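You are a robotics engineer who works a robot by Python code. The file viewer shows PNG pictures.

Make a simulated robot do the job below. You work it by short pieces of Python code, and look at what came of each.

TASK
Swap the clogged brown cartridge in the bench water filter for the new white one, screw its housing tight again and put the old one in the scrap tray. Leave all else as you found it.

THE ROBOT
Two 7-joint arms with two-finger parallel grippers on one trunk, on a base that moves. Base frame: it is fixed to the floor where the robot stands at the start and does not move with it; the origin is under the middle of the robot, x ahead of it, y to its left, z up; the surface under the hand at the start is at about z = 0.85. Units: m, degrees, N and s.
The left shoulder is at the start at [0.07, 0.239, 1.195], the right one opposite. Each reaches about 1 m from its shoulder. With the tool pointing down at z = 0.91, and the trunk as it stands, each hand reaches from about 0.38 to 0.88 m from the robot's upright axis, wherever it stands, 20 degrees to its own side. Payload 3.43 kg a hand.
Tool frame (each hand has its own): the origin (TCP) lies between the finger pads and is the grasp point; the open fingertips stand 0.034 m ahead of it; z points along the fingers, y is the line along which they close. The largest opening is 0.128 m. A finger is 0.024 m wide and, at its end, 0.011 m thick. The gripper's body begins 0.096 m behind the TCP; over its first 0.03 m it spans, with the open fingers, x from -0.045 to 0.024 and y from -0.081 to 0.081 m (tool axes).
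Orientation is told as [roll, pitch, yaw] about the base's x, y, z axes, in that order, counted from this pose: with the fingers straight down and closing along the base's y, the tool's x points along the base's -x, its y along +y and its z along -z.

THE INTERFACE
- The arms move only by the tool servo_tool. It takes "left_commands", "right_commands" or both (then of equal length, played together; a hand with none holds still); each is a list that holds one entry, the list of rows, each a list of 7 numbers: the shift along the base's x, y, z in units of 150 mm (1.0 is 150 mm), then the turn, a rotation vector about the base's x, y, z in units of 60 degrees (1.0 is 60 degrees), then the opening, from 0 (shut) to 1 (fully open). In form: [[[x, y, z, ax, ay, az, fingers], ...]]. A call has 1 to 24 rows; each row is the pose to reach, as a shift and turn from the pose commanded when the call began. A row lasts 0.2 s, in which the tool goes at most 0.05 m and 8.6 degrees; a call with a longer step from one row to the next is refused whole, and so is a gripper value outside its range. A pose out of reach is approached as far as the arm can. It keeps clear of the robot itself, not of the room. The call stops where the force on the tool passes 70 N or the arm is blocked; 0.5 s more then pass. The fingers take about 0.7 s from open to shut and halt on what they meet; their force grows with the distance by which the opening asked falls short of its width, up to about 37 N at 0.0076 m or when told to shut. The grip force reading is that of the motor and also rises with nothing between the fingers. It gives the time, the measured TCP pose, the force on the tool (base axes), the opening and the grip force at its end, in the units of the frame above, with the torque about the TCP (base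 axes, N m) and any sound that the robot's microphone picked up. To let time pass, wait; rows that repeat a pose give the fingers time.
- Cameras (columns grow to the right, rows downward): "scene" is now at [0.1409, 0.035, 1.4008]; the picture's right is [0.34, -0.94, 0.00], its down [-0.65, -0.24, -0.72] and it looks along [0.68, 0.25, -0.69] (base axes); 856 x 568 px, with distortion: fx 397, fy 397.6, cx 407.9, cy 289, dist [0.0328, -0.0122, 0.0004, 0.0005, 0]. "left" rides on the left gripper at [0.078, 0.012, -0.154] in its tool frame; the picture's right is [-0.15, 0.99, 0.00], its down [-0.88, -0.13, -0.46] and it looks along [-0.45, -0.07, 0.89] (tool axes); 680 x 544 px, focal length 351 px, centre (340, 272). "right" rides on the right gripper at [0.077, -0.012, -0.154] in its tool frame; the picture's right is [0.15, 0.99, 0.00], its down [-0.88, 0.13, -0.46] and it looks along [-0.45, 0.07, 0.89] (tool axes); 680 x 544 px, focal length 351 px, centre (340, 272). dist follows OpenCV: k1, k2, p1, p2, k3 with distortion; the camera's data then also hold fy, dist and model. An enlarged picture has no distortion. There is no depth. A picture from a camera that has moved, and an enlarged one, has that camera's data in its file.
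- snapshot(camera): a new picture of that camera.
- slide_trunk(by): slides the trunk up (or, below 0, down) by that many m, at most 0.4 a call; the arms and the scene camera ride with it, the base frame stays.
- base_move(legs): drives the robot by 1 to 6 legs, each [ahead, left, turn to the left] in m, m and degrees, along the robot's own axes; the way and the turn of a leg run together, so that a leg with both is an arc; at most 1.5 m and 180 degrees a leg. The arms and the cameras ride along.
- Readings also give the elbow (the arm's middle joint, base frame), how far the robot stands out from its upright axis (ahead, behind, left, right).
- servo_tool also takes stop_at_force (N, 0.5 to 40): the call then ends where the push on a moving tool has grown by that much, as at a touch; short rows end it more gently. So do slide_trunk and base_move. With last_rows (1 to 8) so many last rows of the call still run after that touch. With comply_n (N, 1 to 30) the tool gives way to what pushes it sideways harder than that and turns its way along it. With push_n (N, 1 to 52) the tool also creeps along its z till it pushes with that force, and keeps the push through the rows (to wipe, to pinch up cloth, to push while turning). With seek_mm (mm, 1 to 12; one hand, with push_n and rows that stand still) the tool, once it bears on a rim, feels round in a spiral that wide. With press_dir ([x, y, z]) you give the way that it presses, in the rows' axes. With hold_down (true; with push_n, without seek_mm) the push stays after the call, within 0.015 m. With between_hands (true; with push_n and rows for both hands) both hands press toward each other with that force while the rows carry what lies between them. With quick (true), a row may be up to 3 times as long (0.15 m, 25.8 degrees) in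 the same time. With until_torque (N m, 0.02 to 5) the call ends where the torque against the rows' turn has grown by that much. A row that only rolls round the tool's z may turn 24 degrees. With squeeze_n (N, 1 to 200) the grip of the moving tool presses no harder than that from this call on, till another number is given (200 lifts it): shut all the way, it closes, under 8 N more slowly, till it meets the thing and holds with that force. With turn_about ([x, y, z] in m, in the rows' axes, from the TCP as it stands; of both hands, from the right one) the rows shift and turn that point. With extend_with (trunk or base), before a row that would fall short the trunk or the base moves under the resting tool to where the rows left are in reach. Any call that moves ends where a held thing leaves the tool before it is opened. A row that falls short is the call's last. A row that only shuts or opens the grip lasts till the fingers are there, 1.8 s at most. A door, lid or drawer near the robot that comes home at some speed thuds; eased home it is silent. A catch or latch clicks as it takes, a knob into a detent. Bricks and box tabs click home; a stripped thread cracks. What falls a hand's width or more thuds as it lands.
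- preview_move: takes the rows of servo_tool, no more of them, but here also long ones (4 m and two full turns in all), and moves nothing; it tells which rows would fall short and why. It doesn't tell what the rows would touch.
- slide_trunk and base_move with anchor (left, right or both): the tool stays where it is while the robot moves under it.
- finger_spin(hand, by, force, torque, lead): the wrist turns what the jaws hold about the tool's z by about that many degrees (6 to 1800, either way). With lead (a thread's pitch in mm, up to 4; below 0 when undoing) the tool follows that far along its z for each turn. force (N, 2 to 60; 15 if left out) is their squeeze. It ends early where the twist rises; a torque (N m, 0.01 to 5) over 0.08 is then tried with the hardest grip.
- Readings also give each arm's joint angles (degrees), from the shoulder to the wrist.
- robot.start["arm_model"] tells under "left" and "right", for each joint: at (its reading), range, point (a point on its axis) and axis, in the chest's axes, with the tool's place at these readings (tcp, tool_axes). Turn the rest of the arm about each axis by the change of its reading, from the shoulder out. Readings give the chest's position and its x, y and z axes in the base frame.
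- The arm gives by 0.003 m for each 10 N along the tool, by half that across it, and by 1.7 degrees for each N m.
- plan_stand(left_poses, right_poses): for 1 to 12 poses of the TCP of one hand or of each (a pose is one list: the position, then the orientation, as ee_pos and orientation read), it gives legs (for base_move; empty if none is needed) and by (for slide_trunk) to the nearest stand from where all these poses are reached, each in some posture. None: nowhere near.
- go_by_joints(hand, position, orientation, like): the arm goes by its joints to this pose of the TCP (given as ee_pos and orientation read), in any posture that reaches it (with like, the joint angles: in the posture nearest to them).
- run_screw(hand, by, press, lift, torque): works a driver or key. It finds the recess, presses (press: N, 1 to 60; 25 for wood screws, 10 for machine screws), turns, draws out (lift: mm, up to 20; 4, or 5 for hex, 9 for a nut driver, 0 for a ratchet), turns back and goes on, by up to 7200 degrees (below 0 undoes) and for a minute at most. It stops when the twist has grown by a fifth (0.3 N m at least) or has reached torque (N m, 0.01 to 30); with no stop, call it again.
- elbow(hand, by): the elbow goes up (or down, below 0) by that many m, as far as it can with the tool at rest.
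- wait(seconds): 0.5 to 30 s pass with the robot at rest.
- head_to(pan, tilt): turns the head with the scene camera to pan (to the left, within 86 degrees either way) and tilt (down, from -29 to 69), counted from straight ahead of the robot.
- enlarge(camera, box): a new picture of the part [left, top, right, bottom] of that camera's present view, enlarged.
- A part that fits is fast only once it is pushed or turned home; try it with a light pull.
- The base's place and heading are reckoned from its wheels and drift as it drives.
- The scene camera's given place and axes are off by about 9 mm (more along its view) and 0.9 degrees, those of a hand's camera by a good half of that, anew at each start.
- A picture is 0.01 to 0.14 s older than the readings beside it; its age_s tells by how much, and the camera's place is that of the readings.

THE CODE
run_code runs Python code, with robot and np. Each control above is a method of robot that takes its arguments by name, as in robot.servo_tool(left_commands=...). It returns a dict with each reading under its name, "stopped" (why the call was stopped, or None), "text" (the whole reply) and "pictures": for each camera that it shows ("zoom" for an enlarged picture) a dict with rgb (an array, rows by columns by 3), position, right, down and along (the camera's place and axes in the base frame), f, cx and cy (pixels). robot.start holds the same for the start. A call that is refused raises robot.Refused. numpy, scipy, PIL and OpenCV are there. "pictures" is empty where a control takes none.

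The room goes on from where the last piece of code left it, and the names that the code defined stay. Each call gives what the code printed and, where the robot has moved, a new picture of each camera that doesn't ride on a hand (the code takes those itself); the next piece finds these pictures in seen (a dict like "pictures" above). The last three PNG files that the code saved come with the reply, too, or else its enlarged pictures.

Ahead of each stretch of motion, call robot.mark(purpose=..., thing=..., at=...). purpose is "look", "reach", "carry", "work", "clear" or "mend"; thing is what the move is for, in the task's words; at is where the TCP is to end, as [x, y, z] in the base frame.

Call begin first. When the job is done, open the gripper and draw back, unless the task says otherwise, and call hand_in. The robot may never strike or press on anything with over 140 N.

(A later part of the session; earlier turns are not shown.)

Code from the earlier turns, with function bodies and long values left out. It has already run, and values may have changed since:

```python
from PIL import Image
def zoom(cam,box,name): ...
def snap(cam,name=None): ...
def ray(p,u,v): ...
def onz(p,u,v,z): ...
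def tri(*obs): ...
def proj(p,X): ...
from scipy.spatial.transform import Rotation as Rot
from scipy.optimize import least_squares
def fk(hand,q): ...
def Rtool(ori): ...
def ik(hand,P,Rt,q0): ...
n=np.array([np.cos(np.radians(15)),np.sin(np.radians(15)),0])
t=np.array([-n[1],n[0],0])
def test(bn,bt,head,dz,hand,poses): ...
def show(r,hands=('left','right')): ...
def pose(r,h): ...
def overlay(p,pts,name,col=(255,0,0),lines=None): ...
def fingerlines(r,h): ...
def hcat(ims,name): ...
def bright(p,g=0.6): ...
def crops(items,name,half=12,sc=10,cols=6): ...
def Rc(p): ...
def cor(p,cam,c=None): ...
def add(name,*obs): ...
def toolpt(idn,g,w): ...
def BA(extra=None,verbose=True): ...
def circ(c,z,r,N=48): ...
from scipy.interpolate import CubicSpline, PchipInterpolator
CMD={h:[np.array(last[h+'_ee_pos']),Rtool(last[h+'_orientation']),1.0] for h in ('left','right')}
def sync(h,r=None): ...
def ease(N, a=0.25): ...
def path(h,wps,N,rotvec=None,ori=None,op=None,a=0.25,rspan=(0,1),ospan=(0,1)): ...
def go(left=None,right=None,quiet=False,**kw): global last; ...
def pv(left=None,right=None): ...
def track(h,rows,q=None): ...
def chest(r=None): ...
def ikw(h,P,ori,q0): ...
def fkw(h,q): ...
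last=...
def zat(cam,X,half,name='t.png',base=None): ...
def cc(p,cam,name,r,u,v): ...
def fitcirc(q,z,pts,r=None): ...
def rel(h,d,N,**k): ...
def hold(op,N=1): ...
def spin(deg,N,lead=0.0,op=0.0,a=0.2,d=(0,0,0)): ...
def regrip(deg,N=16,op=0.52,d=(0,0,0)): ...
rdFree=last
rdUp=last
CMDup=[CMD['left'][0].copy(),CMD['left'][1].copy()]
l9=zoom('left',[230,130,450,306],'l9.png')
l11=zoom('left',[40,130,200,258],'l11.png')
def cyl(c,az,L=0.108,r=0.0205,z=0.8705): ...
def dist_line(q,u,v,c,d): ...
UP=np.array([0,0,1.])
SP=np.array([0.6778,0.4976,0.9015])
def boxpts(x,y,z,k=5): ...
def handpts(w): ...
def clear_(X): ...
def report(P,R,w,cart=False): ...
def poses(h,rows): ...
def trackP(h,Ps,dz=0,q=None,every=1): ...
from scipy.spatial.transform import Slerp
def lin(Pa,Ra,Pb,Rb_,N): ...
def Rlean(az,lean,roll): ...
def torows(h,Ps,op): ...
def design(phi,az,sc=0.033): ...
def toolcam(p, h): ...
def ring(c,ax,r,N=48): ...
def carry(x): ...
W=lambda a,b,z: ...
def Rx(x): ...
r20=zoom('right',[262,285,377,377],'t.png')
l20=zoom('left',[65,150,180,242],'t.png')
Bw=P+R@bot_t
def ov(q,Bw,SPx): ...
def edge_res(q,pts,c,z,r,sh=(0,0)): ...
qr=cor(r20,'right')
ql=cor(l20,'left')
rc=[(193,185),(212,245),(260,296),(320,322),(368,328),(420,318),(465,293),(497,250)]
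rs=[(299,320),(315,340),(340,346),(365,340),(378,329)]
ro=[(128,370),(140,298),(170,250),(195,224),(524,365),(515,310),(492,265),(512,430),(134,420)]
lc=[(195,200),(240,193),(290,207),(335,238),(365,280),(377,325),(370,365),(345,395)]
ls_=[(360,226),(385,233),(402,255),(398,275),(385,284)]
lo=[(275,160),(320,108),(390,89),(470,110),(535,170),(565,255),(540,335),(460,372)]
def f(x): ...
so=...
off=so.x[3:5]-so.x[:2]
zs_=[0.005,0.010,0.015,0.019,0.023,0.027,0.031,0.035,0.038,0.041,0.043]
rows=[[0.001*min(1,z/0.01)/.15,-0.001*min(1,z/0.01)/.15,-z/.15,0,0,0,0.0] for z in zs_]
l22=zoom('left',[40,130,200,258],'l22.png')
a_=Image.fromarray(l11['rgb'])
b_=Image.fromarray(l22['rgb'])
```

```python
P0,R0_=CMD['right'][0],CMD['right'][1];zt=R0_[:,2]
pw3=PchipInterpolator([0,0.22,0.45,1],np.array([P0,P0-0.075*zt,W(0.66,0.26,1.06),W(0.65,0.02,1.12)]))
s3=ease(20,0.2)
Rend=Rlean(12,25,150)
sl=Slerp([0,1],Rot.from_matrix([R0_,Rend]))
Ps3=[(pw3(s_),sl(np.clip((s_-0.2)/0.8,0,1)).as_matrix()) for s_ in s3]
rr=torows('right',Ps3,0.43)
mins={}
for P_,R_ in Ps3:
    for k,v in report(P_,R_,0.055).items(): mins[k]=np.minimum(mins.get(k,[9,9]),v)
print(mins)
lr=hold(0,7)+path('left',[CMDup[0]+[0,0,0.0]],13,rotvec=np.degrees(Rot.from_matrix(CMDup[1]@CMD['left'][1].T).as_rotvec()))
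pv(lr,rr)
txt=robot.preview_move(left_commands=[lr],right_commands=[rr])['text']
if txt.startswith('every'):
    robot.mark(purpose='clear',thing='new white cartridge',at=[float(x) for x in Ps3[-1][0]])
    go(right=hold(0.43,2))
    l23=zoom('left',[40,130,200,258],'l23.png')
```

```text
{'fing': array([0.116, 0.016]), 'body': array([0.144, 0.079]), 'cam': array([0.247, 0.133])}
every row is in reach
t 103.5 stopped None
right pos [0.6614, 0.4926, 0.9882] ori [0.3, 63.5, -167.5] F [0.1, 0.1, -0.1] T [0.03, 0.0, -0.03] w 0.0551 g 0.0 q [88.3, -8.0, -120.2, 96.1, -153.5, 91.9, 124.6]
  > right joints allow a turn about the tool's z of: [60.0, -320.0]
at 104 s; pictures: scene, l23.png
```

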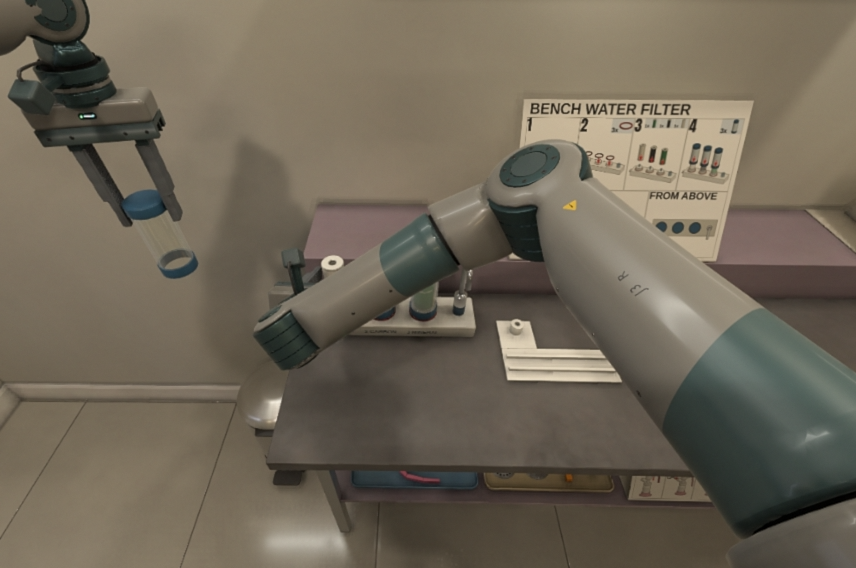

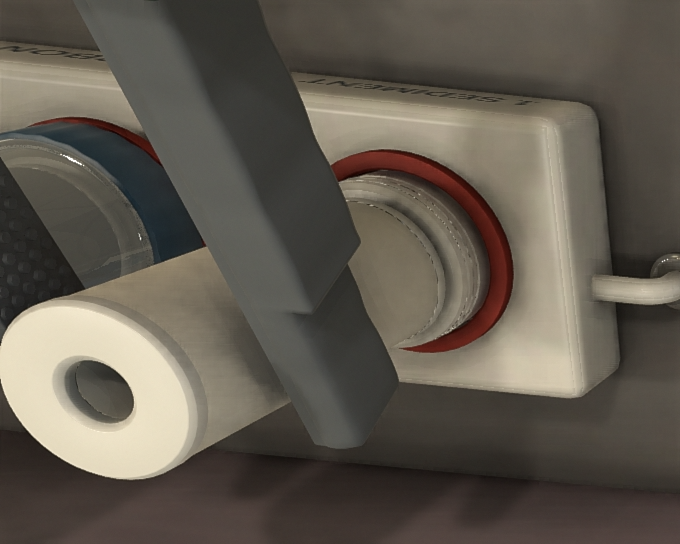

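```python
robot.mark(purpose='carry',thing='housing',at=[0.677,0.497,1.168])
go(left=lr,right=rr)
S24=snap('scene')
s24=zoom('scene',[285,205,405,335],'s24.png');l24=zoom('left',[230,130,450,306],'l24.png')
Image.blend(Image.fromarray(l9['rgb']),Image.fromarray(l24['rgb']),0.5).save('blend.png')
print(rdUp['left_ee_pos'],rdUp['left_orientation'])
```

```text
Traceback (most recent call last):
  File "code53", line 3, in <module>
    go(left=lr,right=rr)
    ~~^^^^^^^^^^^^^^^^^^
  File "code13", line 25, in go
    r=robot.servo_tool(**a,**kw);last=r
Refused: row 12 steps farther than a row can; nothing moved
at 104 s; pictures: scene
```

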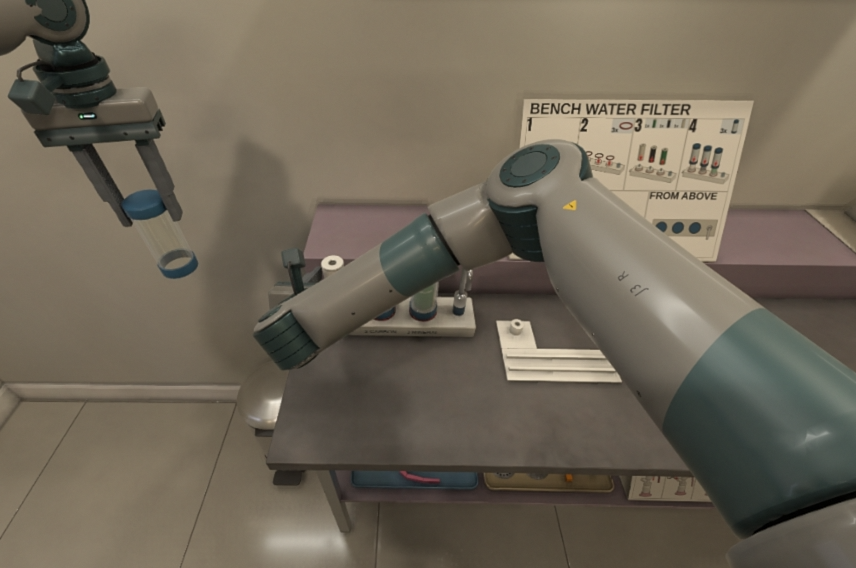

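```python
lr=hold(0,8)+path('left',[CMDup[0]],15,rotvec=np.degrees(Rot.from_matrix(CMDup[1]@CMD['left'][1].T).as_rotvec()))
rr3=rr+[list(rr[-1])]*3
go(left=lr,right=rr3)
S24=snap('scene')
s24=zoom('scene',[285,205,405,335],'s24.png');l24=zoom('left',[230,130,450,306],'l24.png')
Image.blend(Image.fromarray(l9['rgb']),Image.fromarray(l24['rgb']),0.5).save('blend.png')
print(rdUp['left_ee_pos'],rdUp['left_orientation'])
```

```text
t 109.3 stopped None
left pos [0.676, 0.4962, 1.1661] ori [0.0, 0.6, 113.7] F [-0.3, 0.2, -0.6] T [-0.02, 0.01, 0.0] w 0.0553 g 36.6 q [112.0, 24.1, -109.7, 83.8, 111.2, -81.9, 153.6]
right pos [0.6227, 0.1871, 1.1198] ori [12.9, 21.5, -135.6] F [-0.4, 0.0, 0.5] T [-0.02, 0.02, 0.01] w 0.0551 g 0.1 q [112.8, 37.7, -110.5, 132.4, -106.4, 76.3, 70.0]
  > left joints allow a turn about the tool's z of: [320.0, -20.0]
  > right joints allow a turn about the tool's z of: [110.0, -250.0]
[0.678, 0.4976, 1.1671] [0.3, 0.2, 113.8]
at 109 s; pictures: scene, s24.png, l24.png, blend.png
```

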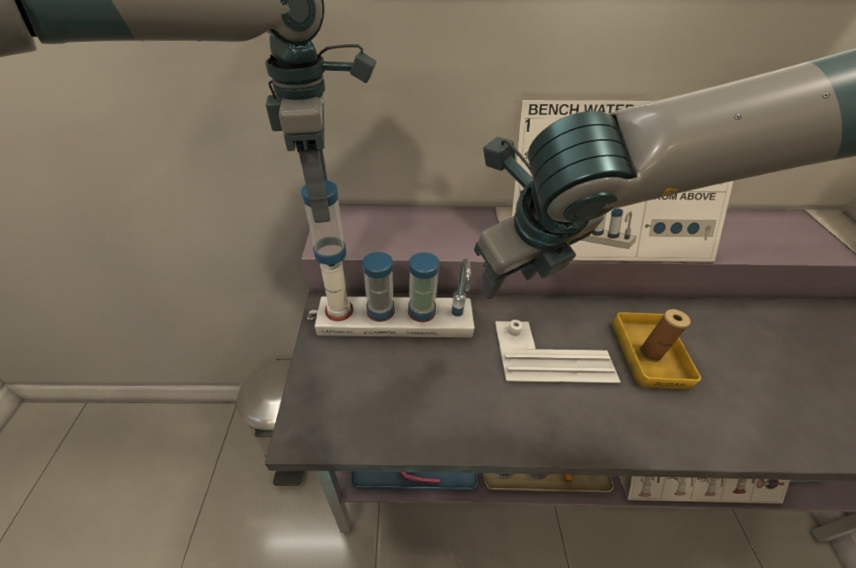

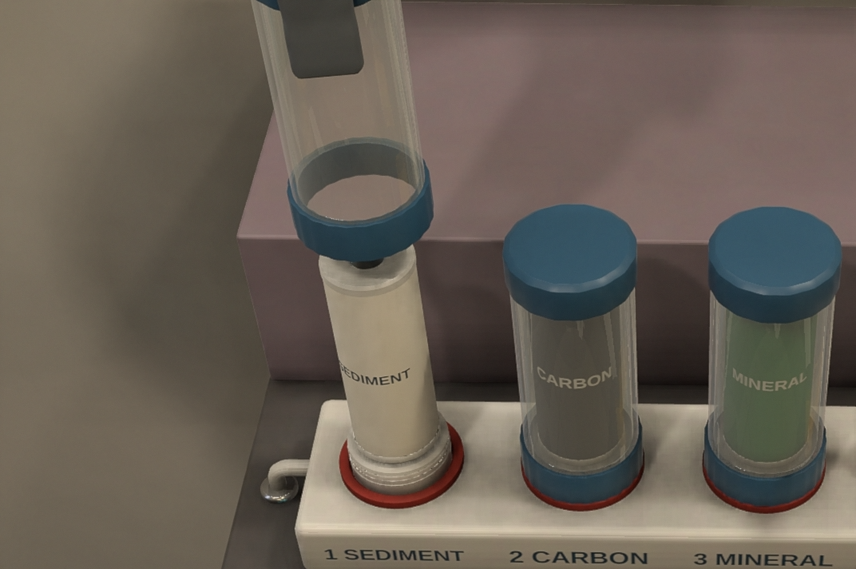

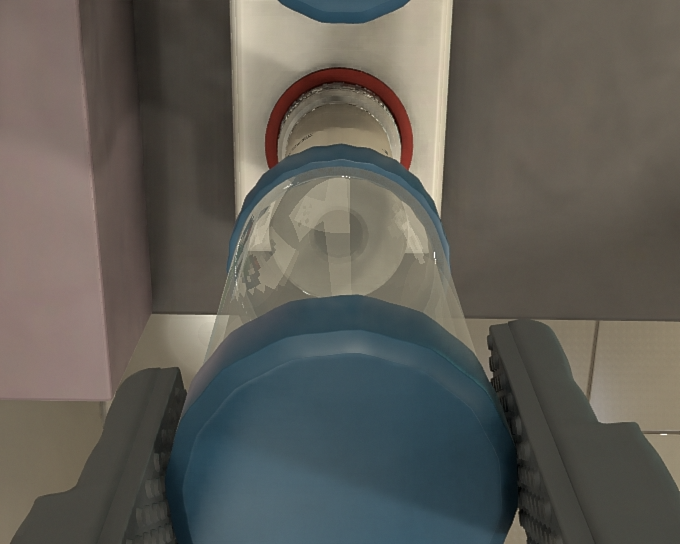

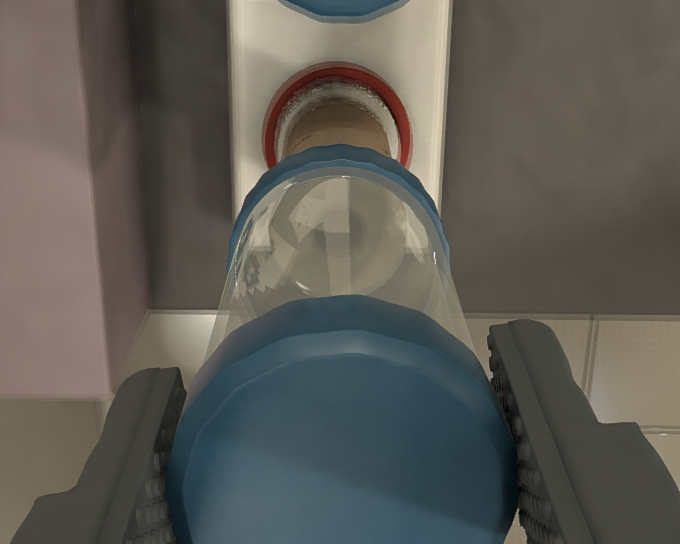

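```python
Pg,Rg=np.array([0.6768,0.4975,1.0271]),Rtool([0.2,0.1,167.9])
hax=Rg.T@(-UP);mouth_t=Rg.T@(np.array([0.6770,0.4978,0.884+0.008])-Pg);print(hax,mouth_t)
for nm,rd in (('free',rdFree),('up',rdUp),('now',last)):
    P,R=pose(rd,'left');print(nm,P+R@mouth_t,R@hax)
P,R=pose(last,'left');m=P+R@mouth_t
dxy=np.array([0.6772,0.4978])-m[:2];print(dxy)
```

```text
[-0.0017 -0.0035  1.    ] [-0.0001 -0.0008  0.1351]
free [0.6768 0.4966 0.8965] [-0.0009 -0.0023 -1.    ]
up [0.6782 0.4973 1.032 ] [-0.0009 -0.0023 -1.    ]
now [0.6773 0.4953 1.031 ] [ 0.0067 -0.0066 -1.    ]
[-0.0001  0.0025]
at 109 s; pictures: none, as the robot has not moved
```

```python
robot.mark(purpose='carry',thing='housing over the new cartridge',at=[0.677,0.4977,1.03])
def dn(zs_,dxy=(0,0),rv=(0,0,0),zc=0.01):
    return [[dxy[0]*min(1,z/zc)/.15,dxy[1]*min(1,z/zc)/.15,-z/.15]+[x*min(1,z/zc)/60 for x in rv]+[0.0] for z in zs_]
r=go(left=dn([0.005,0.012,0.02,0.03,0.036],(0.0008,0.0016),(0.25,0.25,0),0.012),stop_at_force=4)
if not r['stopped']:
    r=go(left=rel('left',[0,0,-0.082],9))
s25=zoom('scene',[290,255,390,335],'s25.png');l25=zoom('left',[270,150,410,262],'l25.png')
```

```text
t 111.2 stopped None
left pos [0.6781, 0.499, 1.132] ori [0.1, 0.5, 113.8] F [-0.4, 0.0, -1.7] T [0.0, -0.03, -0.02] w 0.0553 g 36.7 q [110.4, 24.1, -111.8, 84.6, 110.1, -78.7, 153.8]
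  > left joints allow a turn about the tool's z of: [320.0, -20.0]
t 113.5 stopped None
left pos [0.6767, 0.4975, 1.0491] ori [0.1, 0.5, 113.8] F [0.7, -0.2, 0.4] T [0.0, 0.0, 0.02] w 0.0553 g 36.7 q [104.1, 23.9, -114.5, 85.8, 104.9, -72.2, 155.7]
  > left joints allow a turn about the tool's z of: [320.0, -30.0]
at 113 s; pictures: scene, s25.png, l25.png
```

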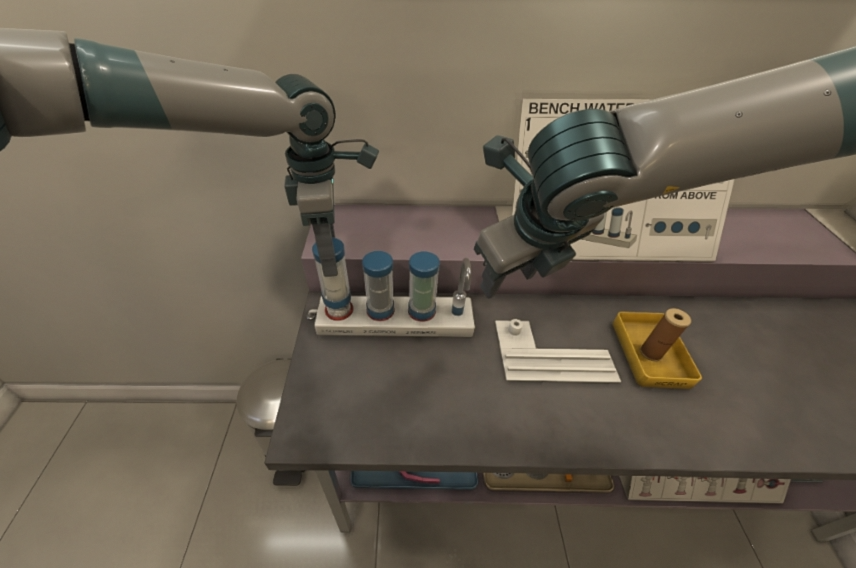

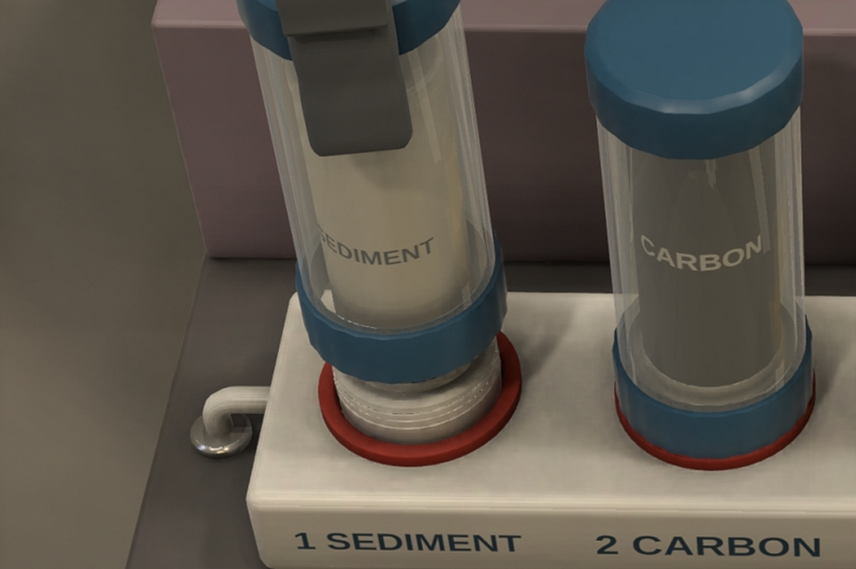

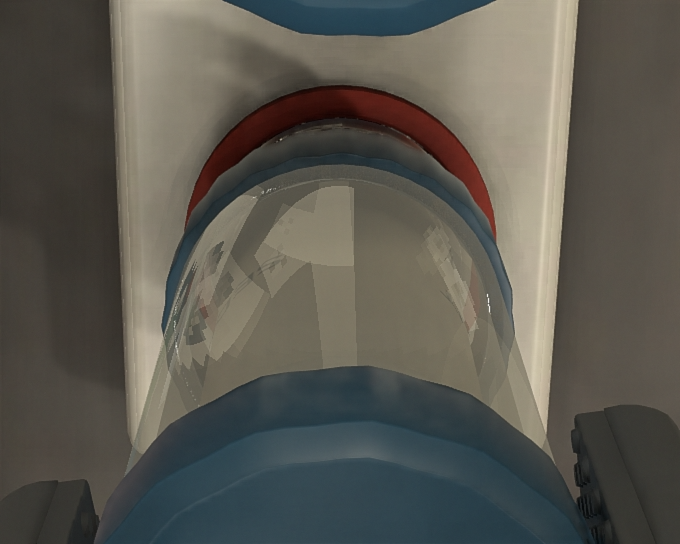

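```python
robot.mark(purpose='work',thing='housing onto its thread',at=[0.677,0.4977,1.019])
r=go(left=dn([0.005,0.01,0.014,0.017,0.02,0.022,0.024,0.026],(0,0.0003)),stop_at_force=4)
s26=zoom('scene',[290,255,390,335],'s26.png');l26=zoom('left',[230,185,450,361],'l26.png')
```

```text
t 115.7 stopped stopped in row 8 (left hand): the force on the tool changed by as much as was asked; the commanded pose now lies on the row's line, as far along as the tool got
left pos [0.6767, 0.4987, 1.0281] ori [0.2, 0.5, 113.8] F [0.8, -1.7, 0.7] T [-0.05, 0.03, 0.0] w 0.0553 g 37.0 q [102.2, 23.8, -114.8, 85.7, 103.4, -71.0, 155.9]
  > left joints allow a turn about the tool's z of: [320.0, -30.0]
  > stopped in row 8 (left hand): the force on the tool changed by as much as was asked; the commanded pose now lies on the row's line, as far along as the tool got
at 116 s; pictures: scene, s26.png, l26.png
```

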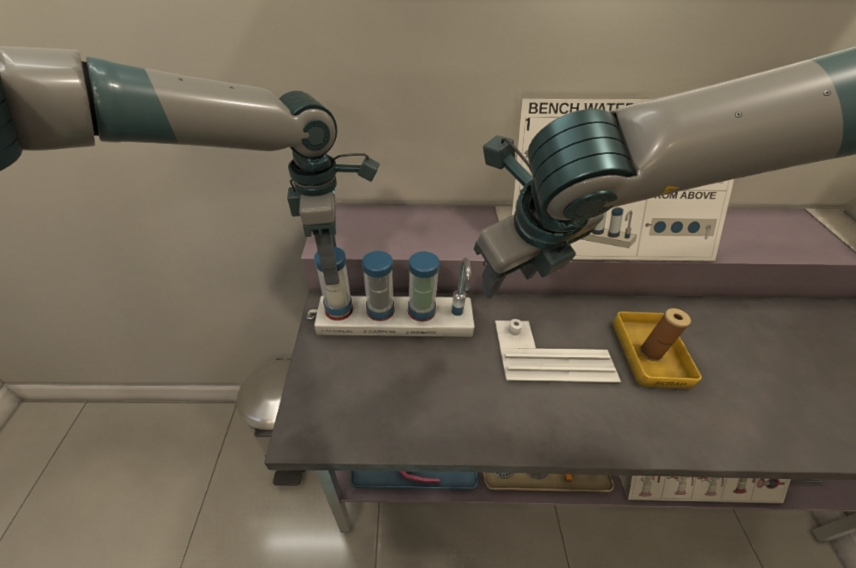

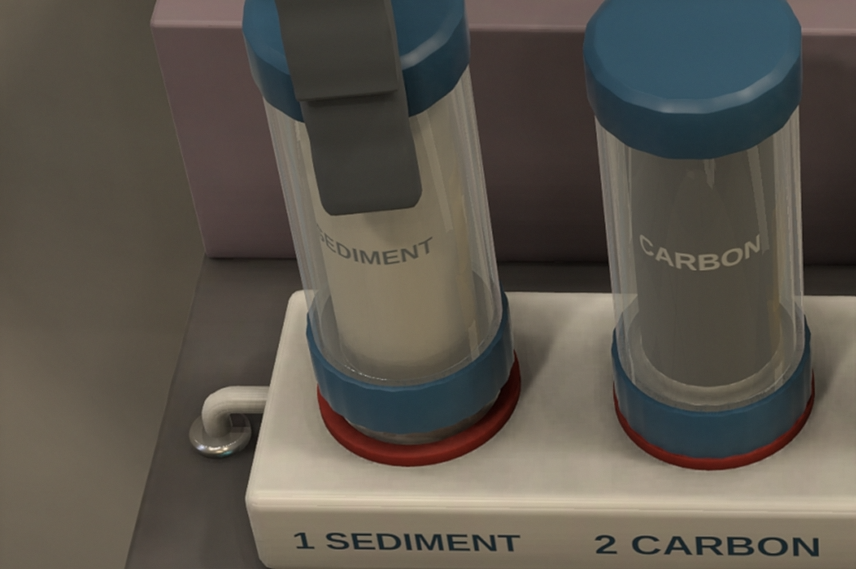

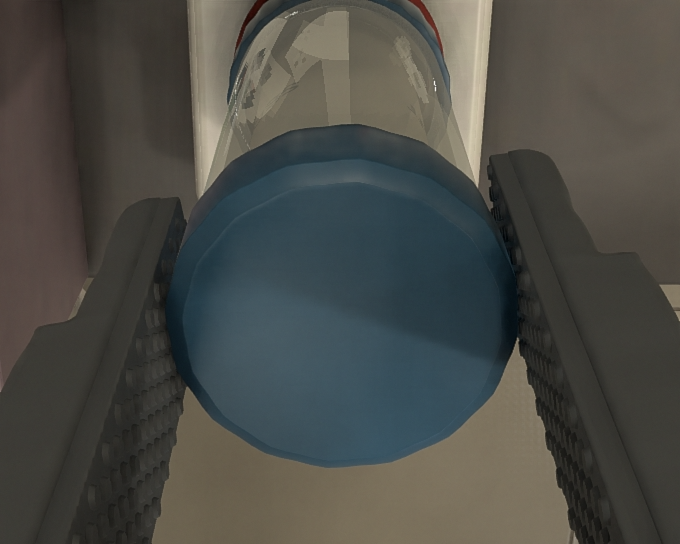

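```python
rows=spin(-306,20,lead=3.0)
for i,e in enumerate(rows):
    k=min(1,(i+1)/2);e[2]+=-0.0012*k/.15;e[1]+=-0.0006*k/.15
try:
    r=go(left=rows,until_torque=0.4)
except robot.Refused as ex: print(ex)
s27=zoom('scene',[290,255,390,335],'s27.png');l27=zoom('left',[230,185,450,361],'l27.png');print(CMD['left'][0])
```

```text
t 120.1 stopped None
left pos [0.6767, 0.4983, 1.0252] ori [0.1, 0.4, 167.9] F [-0.9, -2.0, 2.4] T [0.0, -0.06, 0.07] w 0.0553 g 36.8 q [93.7, 26.2, -100.7, 85.9, 93.7, -80.7, -148.1]
  > left joints allow a turn about the tool's z of: [20.0, -320.0]
[0.6767 0.4981 1.0244]
at 120 s; pictures: scene, s27.png, l27.png
```

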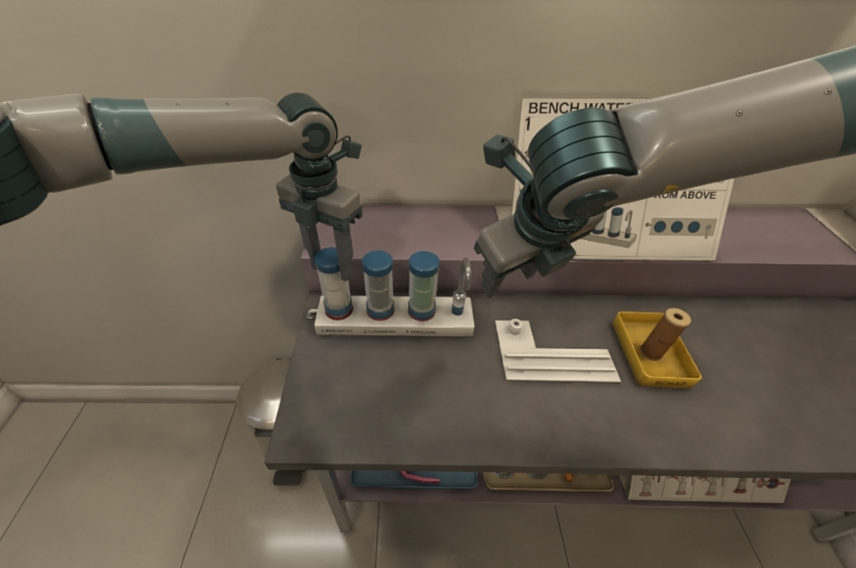

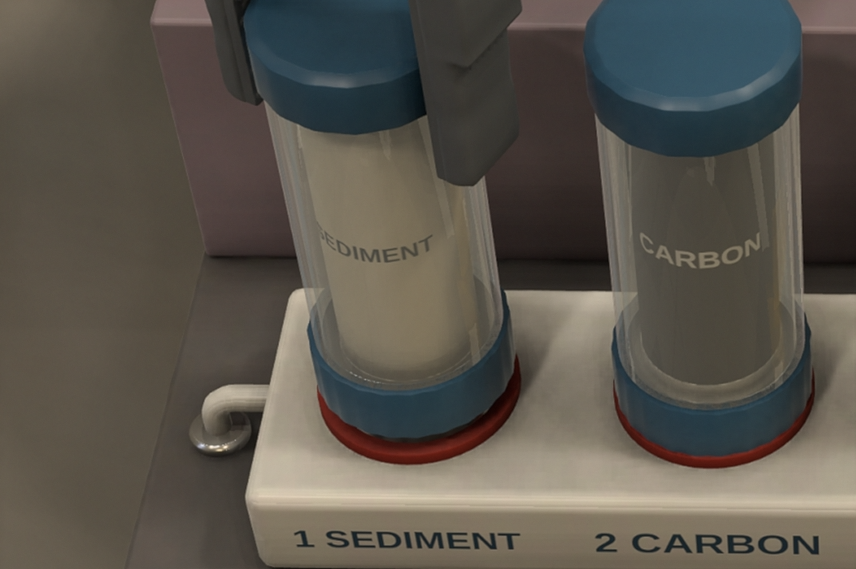

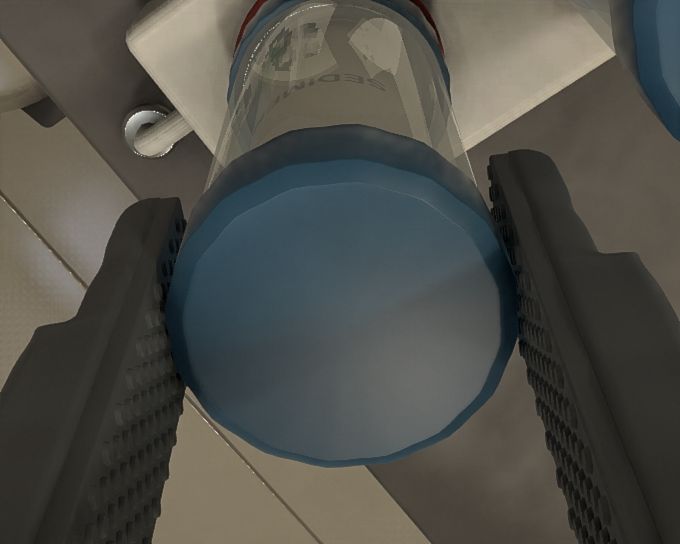

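```python
DONE=306
for k in range(2):
    r=go(left=regrip(306,d=(0,-0.0004 if k==0 else 0,0.001 if k==0 else 0)))
    if r['stopped']: break
    r=go(left=spin(-306,20,lead=3.0),until_torque=0.3)
    if r['stopped']: break
    DONE+=306
s28=zoom('scene',[290,255,390,335],'s28.png');l28=zoom('left',[230,185,450,361],'l28.png');print(CMD['left'][0],DONE)
```

```text
t 125.3 stopped None
left pos [0.6772, 0.4962, 1.0249] ori [0.2, 0.1, 113.7] F [-0.6, -0.3, 0.3] T [-0.02, -0.05, -0.05] w 0.0549 g 37.1 q [101.3, 23.6, -113.9, 85.3, 102.5, -71.9, 156.3]
  > left joints allow a turn about the tool's z of: [320.0, -30.0]
t 129.9 stopped None
left pos [0.6774, 0.4975, 1.022] ori [0.2, 0.2, 168.0] F [-0.3, -1.3, 0.0] T [0.01, -0.03, 0.02] w 0.0549 g 36.6 q [93.3, 26.1, -100.8, 85.7, 93.5, -80.4, -148.0]
  > left joints allow a turn about the tool's z of: [20.0, -320.0]
t 135.0 stopped None
left pos [0.6771, 0.498, 1.0222] ori [0.2, 0.1, 113.8] F [-1.1, -0.7, -0.6] T [0.0, -0.06, 0.0] w 0.0551 g 36.9 q [100.8, 23.8, -113.8, 85.3, 102.1, -71.7, 156.4]
  > left joints allow a turn about the tool's z of: [320.0, -30.0]
t 139.5 stopped None
left pos [0.6769, 0.4983, 1.0192] ori [0.1, 0.1, 168.1] F [-0.4, -2.7, 0.1] T [0.04, -0.02, 0.04] w 0.0547 g 37.3 q [93.4, 26.0, -101.2, 85.6, 93.8, -80.2, -148.0]
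  > left joints allow a turn about the tool's z of: [20.0, -320.0]
[0.6767 0.4977 1.0202] 918
at 139 s; pictures: scene, s28.png, l28.png
```

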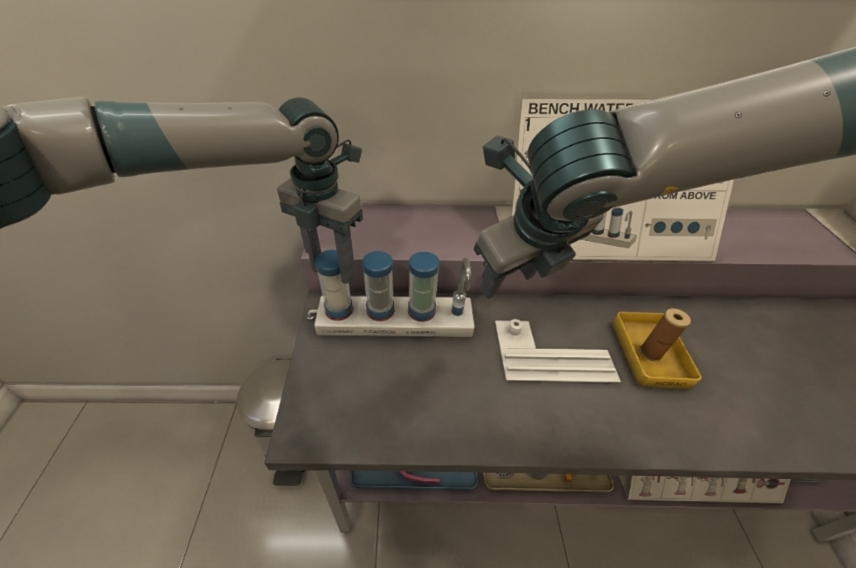

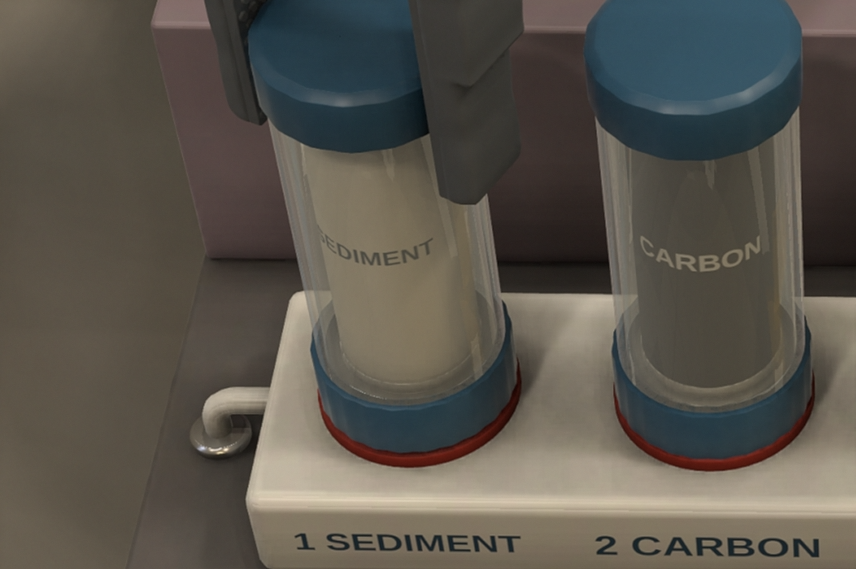

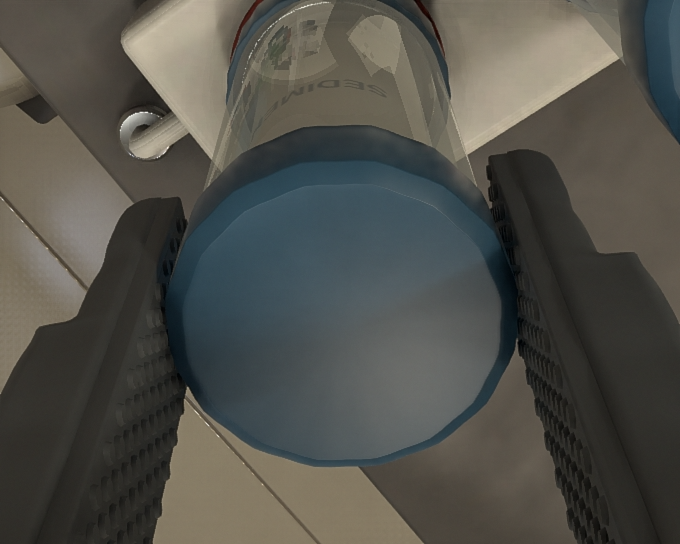

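```python
r=go(left=regrip(135,N=9),squeeze_n=18)
l29a=zoom('left',[230,185,450,361],'l29a.png')
r=go(left=spin(-96,24,lead=3.3,a=0),until_torque=0.25)
l29b=zoom('left',[230,185,450,361],'l29b.png');s29=zoom('scene',[290,255,390,335],'s29.png')
```

```text
t 143.3 stopped None
left pos [0.6773, 0.4983, 1.0191] ori [-0.1, 0.2, -57.1] F [-1.5, -0.7, 1.3] T [-0.02, -0.14, -0.01] w 0.0552 g 18.4 q [96.1, 25.3, -105.3, 85.4, 96.5, -77.9, -13.4]
  > left joints allow a turn about the tool's z of: [150.0, -200.0]
t 148.6 stopped None
left pos [0.6768, 0.4977, 1.0197] ori [-0.1, 0.1, -153.1] F [1.2, 1.9, 0.7] T [-0.01, -0.04, 0.02] w 0.0552 g 18.3 q [93.7, 25.7, -101.8, 85.6, 93.7, -80.1, -108.9]
  > left joints allow a turn about the tool's z of: [60.0, -280.0]
at 149 s; pictures: scene, l29a.png, l29b.png, s29.png
```

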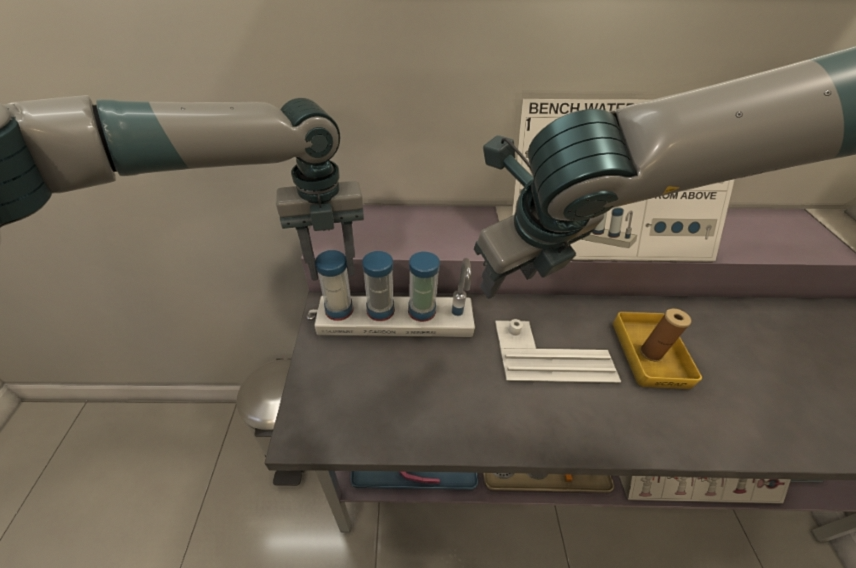

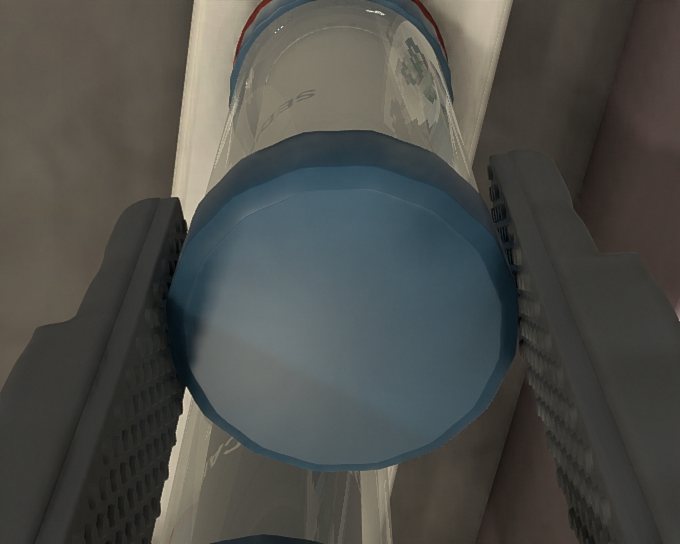

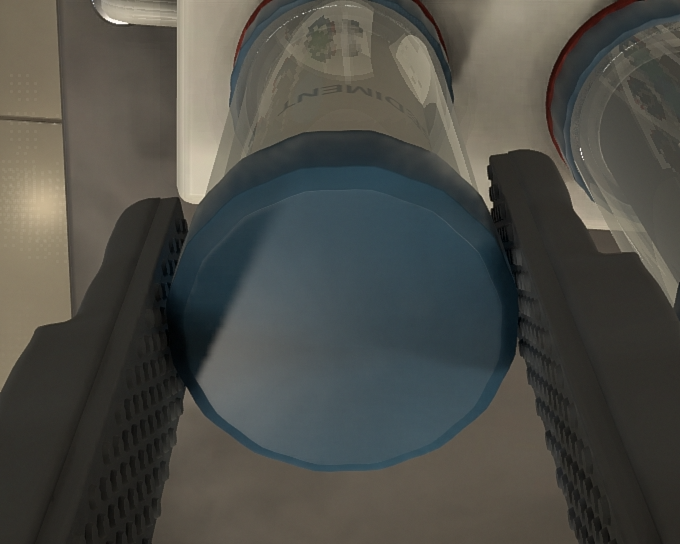

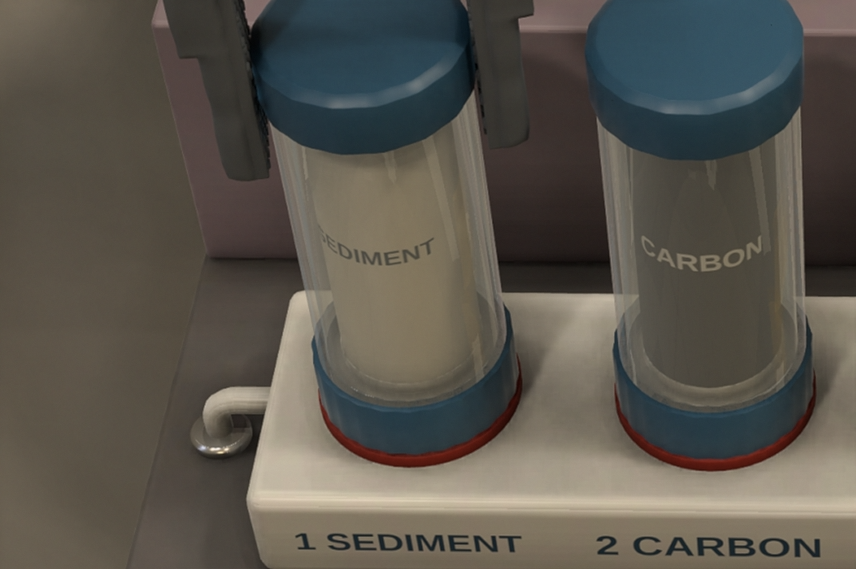

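```python
r=go(left=spin(-54,16,lead=3.0,a=0),until_torque=0.25)
l30=zoom('left',[230,185,450,361],'l30.png');s30=zoom('scene',[290,255,390,335],'s30.png')
```

```text
t 152.3 stopped None
left pos [0.6768, 0.4975, 1.0192] ori [-0.1, 0.2, 153.0] F [3.1, -0.2, -0.2] T [0.25, -0.21, 0.04] w 0.0552 g 18.6 q [93.4, 26.0, -100.9, 85.8, 93.4, -80.5, -162.7]
  > left joints allow a turn about the tool's z of: [0.0, -350.0]
at 152 s; pictures: scene, l30.png, s30.png
```

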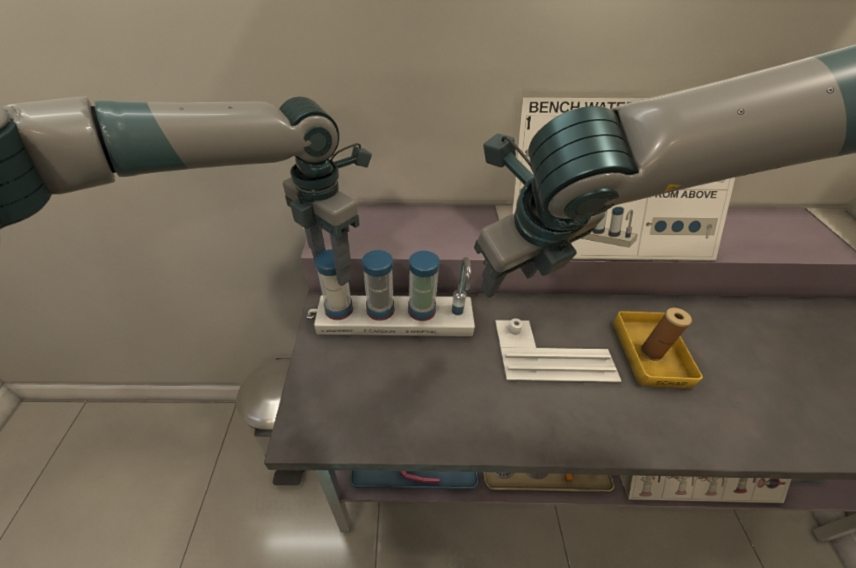

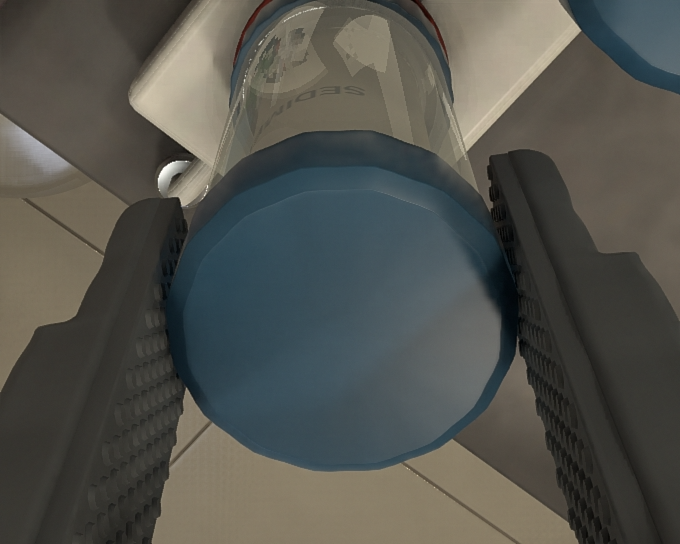

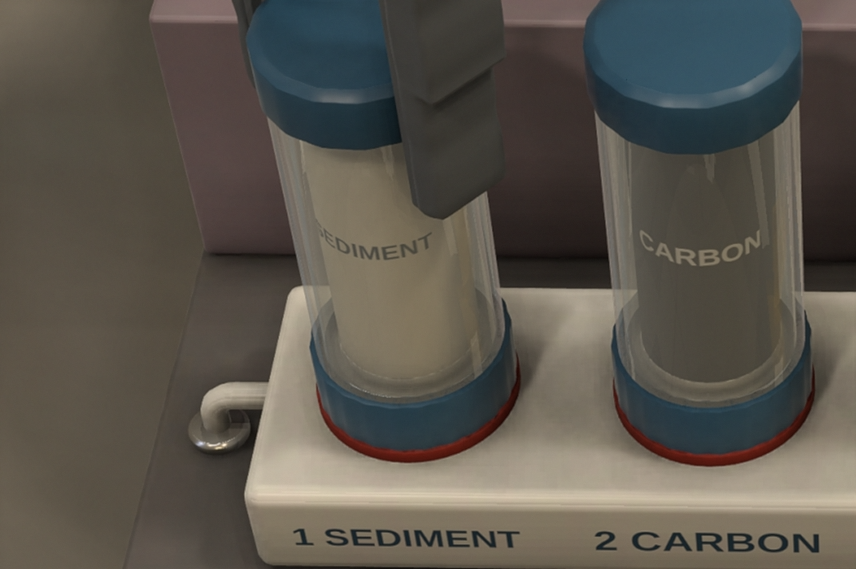

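```python
r=go(left=regrip(225,N=13))
l31a=zoom('left',[230,185,450,361],'l31a.png')
r=go(left=spin(-84,24,lead=3.0,a=0),until_torque=0.25)
l31b=zoom('left',[230,185,450,361],'l31b.png');s31=zoom('scene',[290,255,390,335],'s31.png')
```

```text
t 156.9 stopped None
left pos [0.6762, 0.498, 1.0177] ori [0.3, 0.5, 18.1] F [0.0, -0.7, 0.5] T [0.21, -0.1, 0.05] w 0.0551 g 18.3 q [97.8, 24.5, -108.6, 85.0, 98.7, -75.7, 61.1]
  > left joints allow a turn about the tool's z of: [230.0, -110.0]
t 158.8 stopped stopped in row 8 (left hand): the torque grew by the amount asked; the commanded pose is now the measured one
left pos [0.6774, 0.4973, 1.0183] ori [0.1, 0.5, -0.3] F [-1.3, -2.2, -0.4] T [-0.03, 0.01, -0.27] w 0.055 g 18.2 q [96.6, 24.9, -106.6, 85.0, 97.5, -77.2, 42.9]
  > left joints allow a turn about the tool's z of: [210.0, -130.0]
  > stopped in row 8 (left hand): the torque grew by the amount asked; the commanded pose is now the measured one
at 159 s; pictures: scene, l31a.png, l31b.png, s31.png
```

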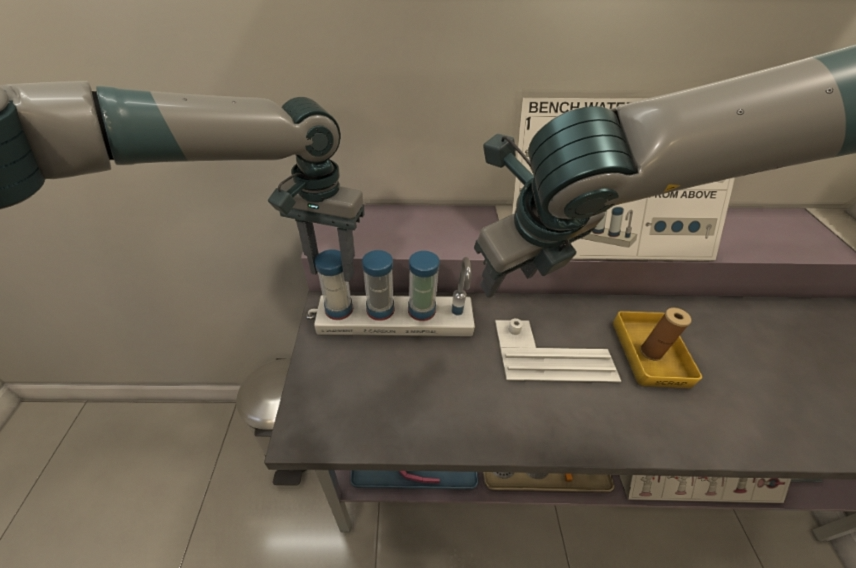

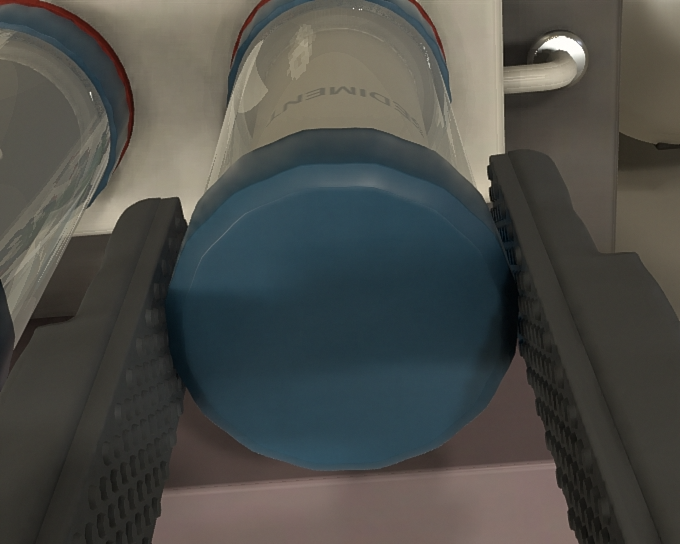

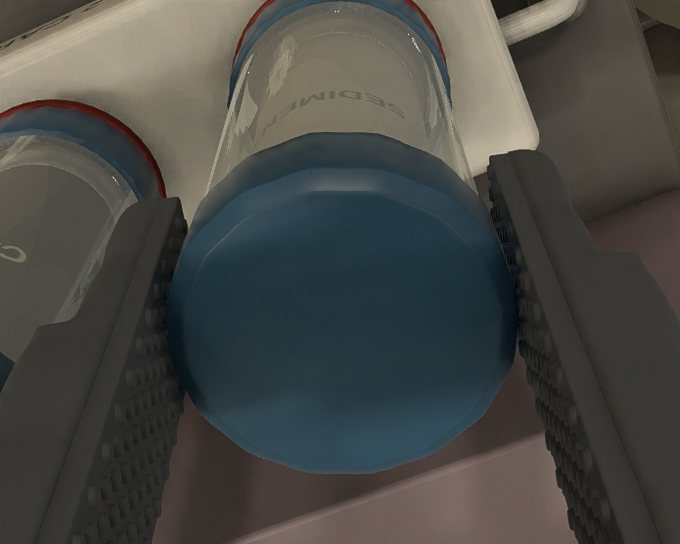

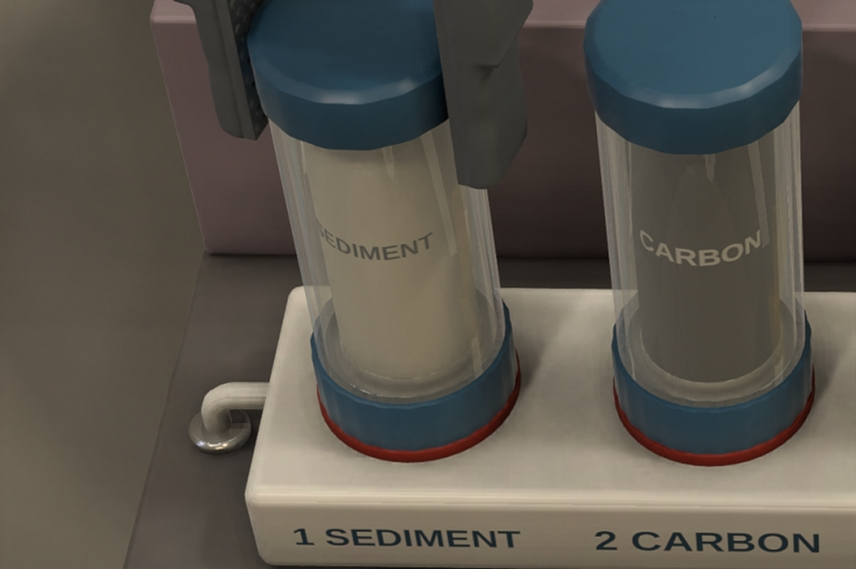

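```python
r=go(left=hold(0,1),squeeze_n=200)
r=go(left=[[0,0,0,0,0,-a/60,0] for a in (0.6,1.2,1.8,1.8,1.8)])
l32=zoom('left',[230,185,450,361],'l32.png')
```

```text
t 159.3 stopped None
left pos [0.6775, 0.4972, 1.0183] ori [0.1, 0.6, -0.2] F [-2.9, -1.1, 0.5] T [0.02, -0.06, -0.16] w 0.0548 g 35.1 q [96.6, 24.8, -106.6, 84.8, 97.5, -77.2, 43.0]
  > left joints allow a turn about the tool's z of: [210.0, -130.0]
t 160.4 stopped None
left pos [0.6774, 0.4972, 1.0183] ori [0.1, 0.5, -0.6] F [-2.8, -1.5, -0.7] T [-0.08, 0.15, 0.56] w 0.0548 g 35.0 q [96.5, 24.9, -106.5, 84.9, 97.4, -77.3, 42.6]
  > left joints allow a turn about the tool's z of: [210.0, -130.0]
at 160 s; pictures: scene, l32.png
```

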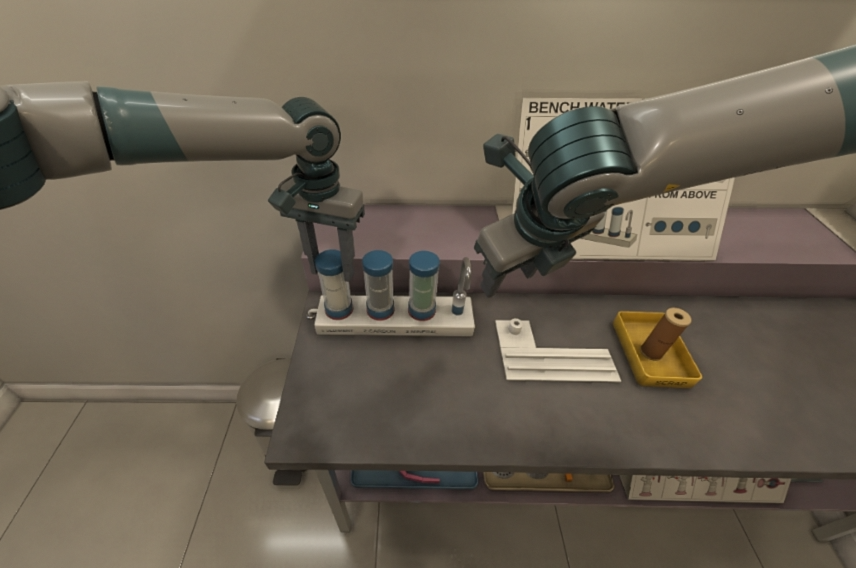

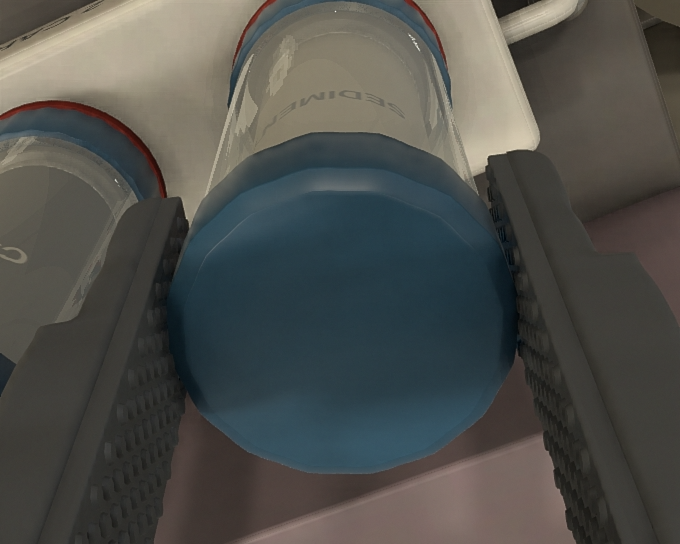

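```python
r=go(left=[[0,0,0,0,0,-a/60,0] for a in (0.6,1.1,1.1,1.1)])
l33=zoom('left',[230,185,450,361],'l33.png')
```

```text
t 161.3 stopped None
left pos [0.6775, 0.4972, 1.0183] ori [0.1, 0.5, -1.5] F [-3.5, -3.0, 0.3] T [-0.23, 0.03, 0.57] w 0.0548 g 35.2 q [96.5, 24.9, -106.4, 84.9, 97.3, -77.3, 41.7]
  > left joints allow a turn about the tool's z of: [210.0, -130.0]
at 161 s; pictures: scene, l33.png
```

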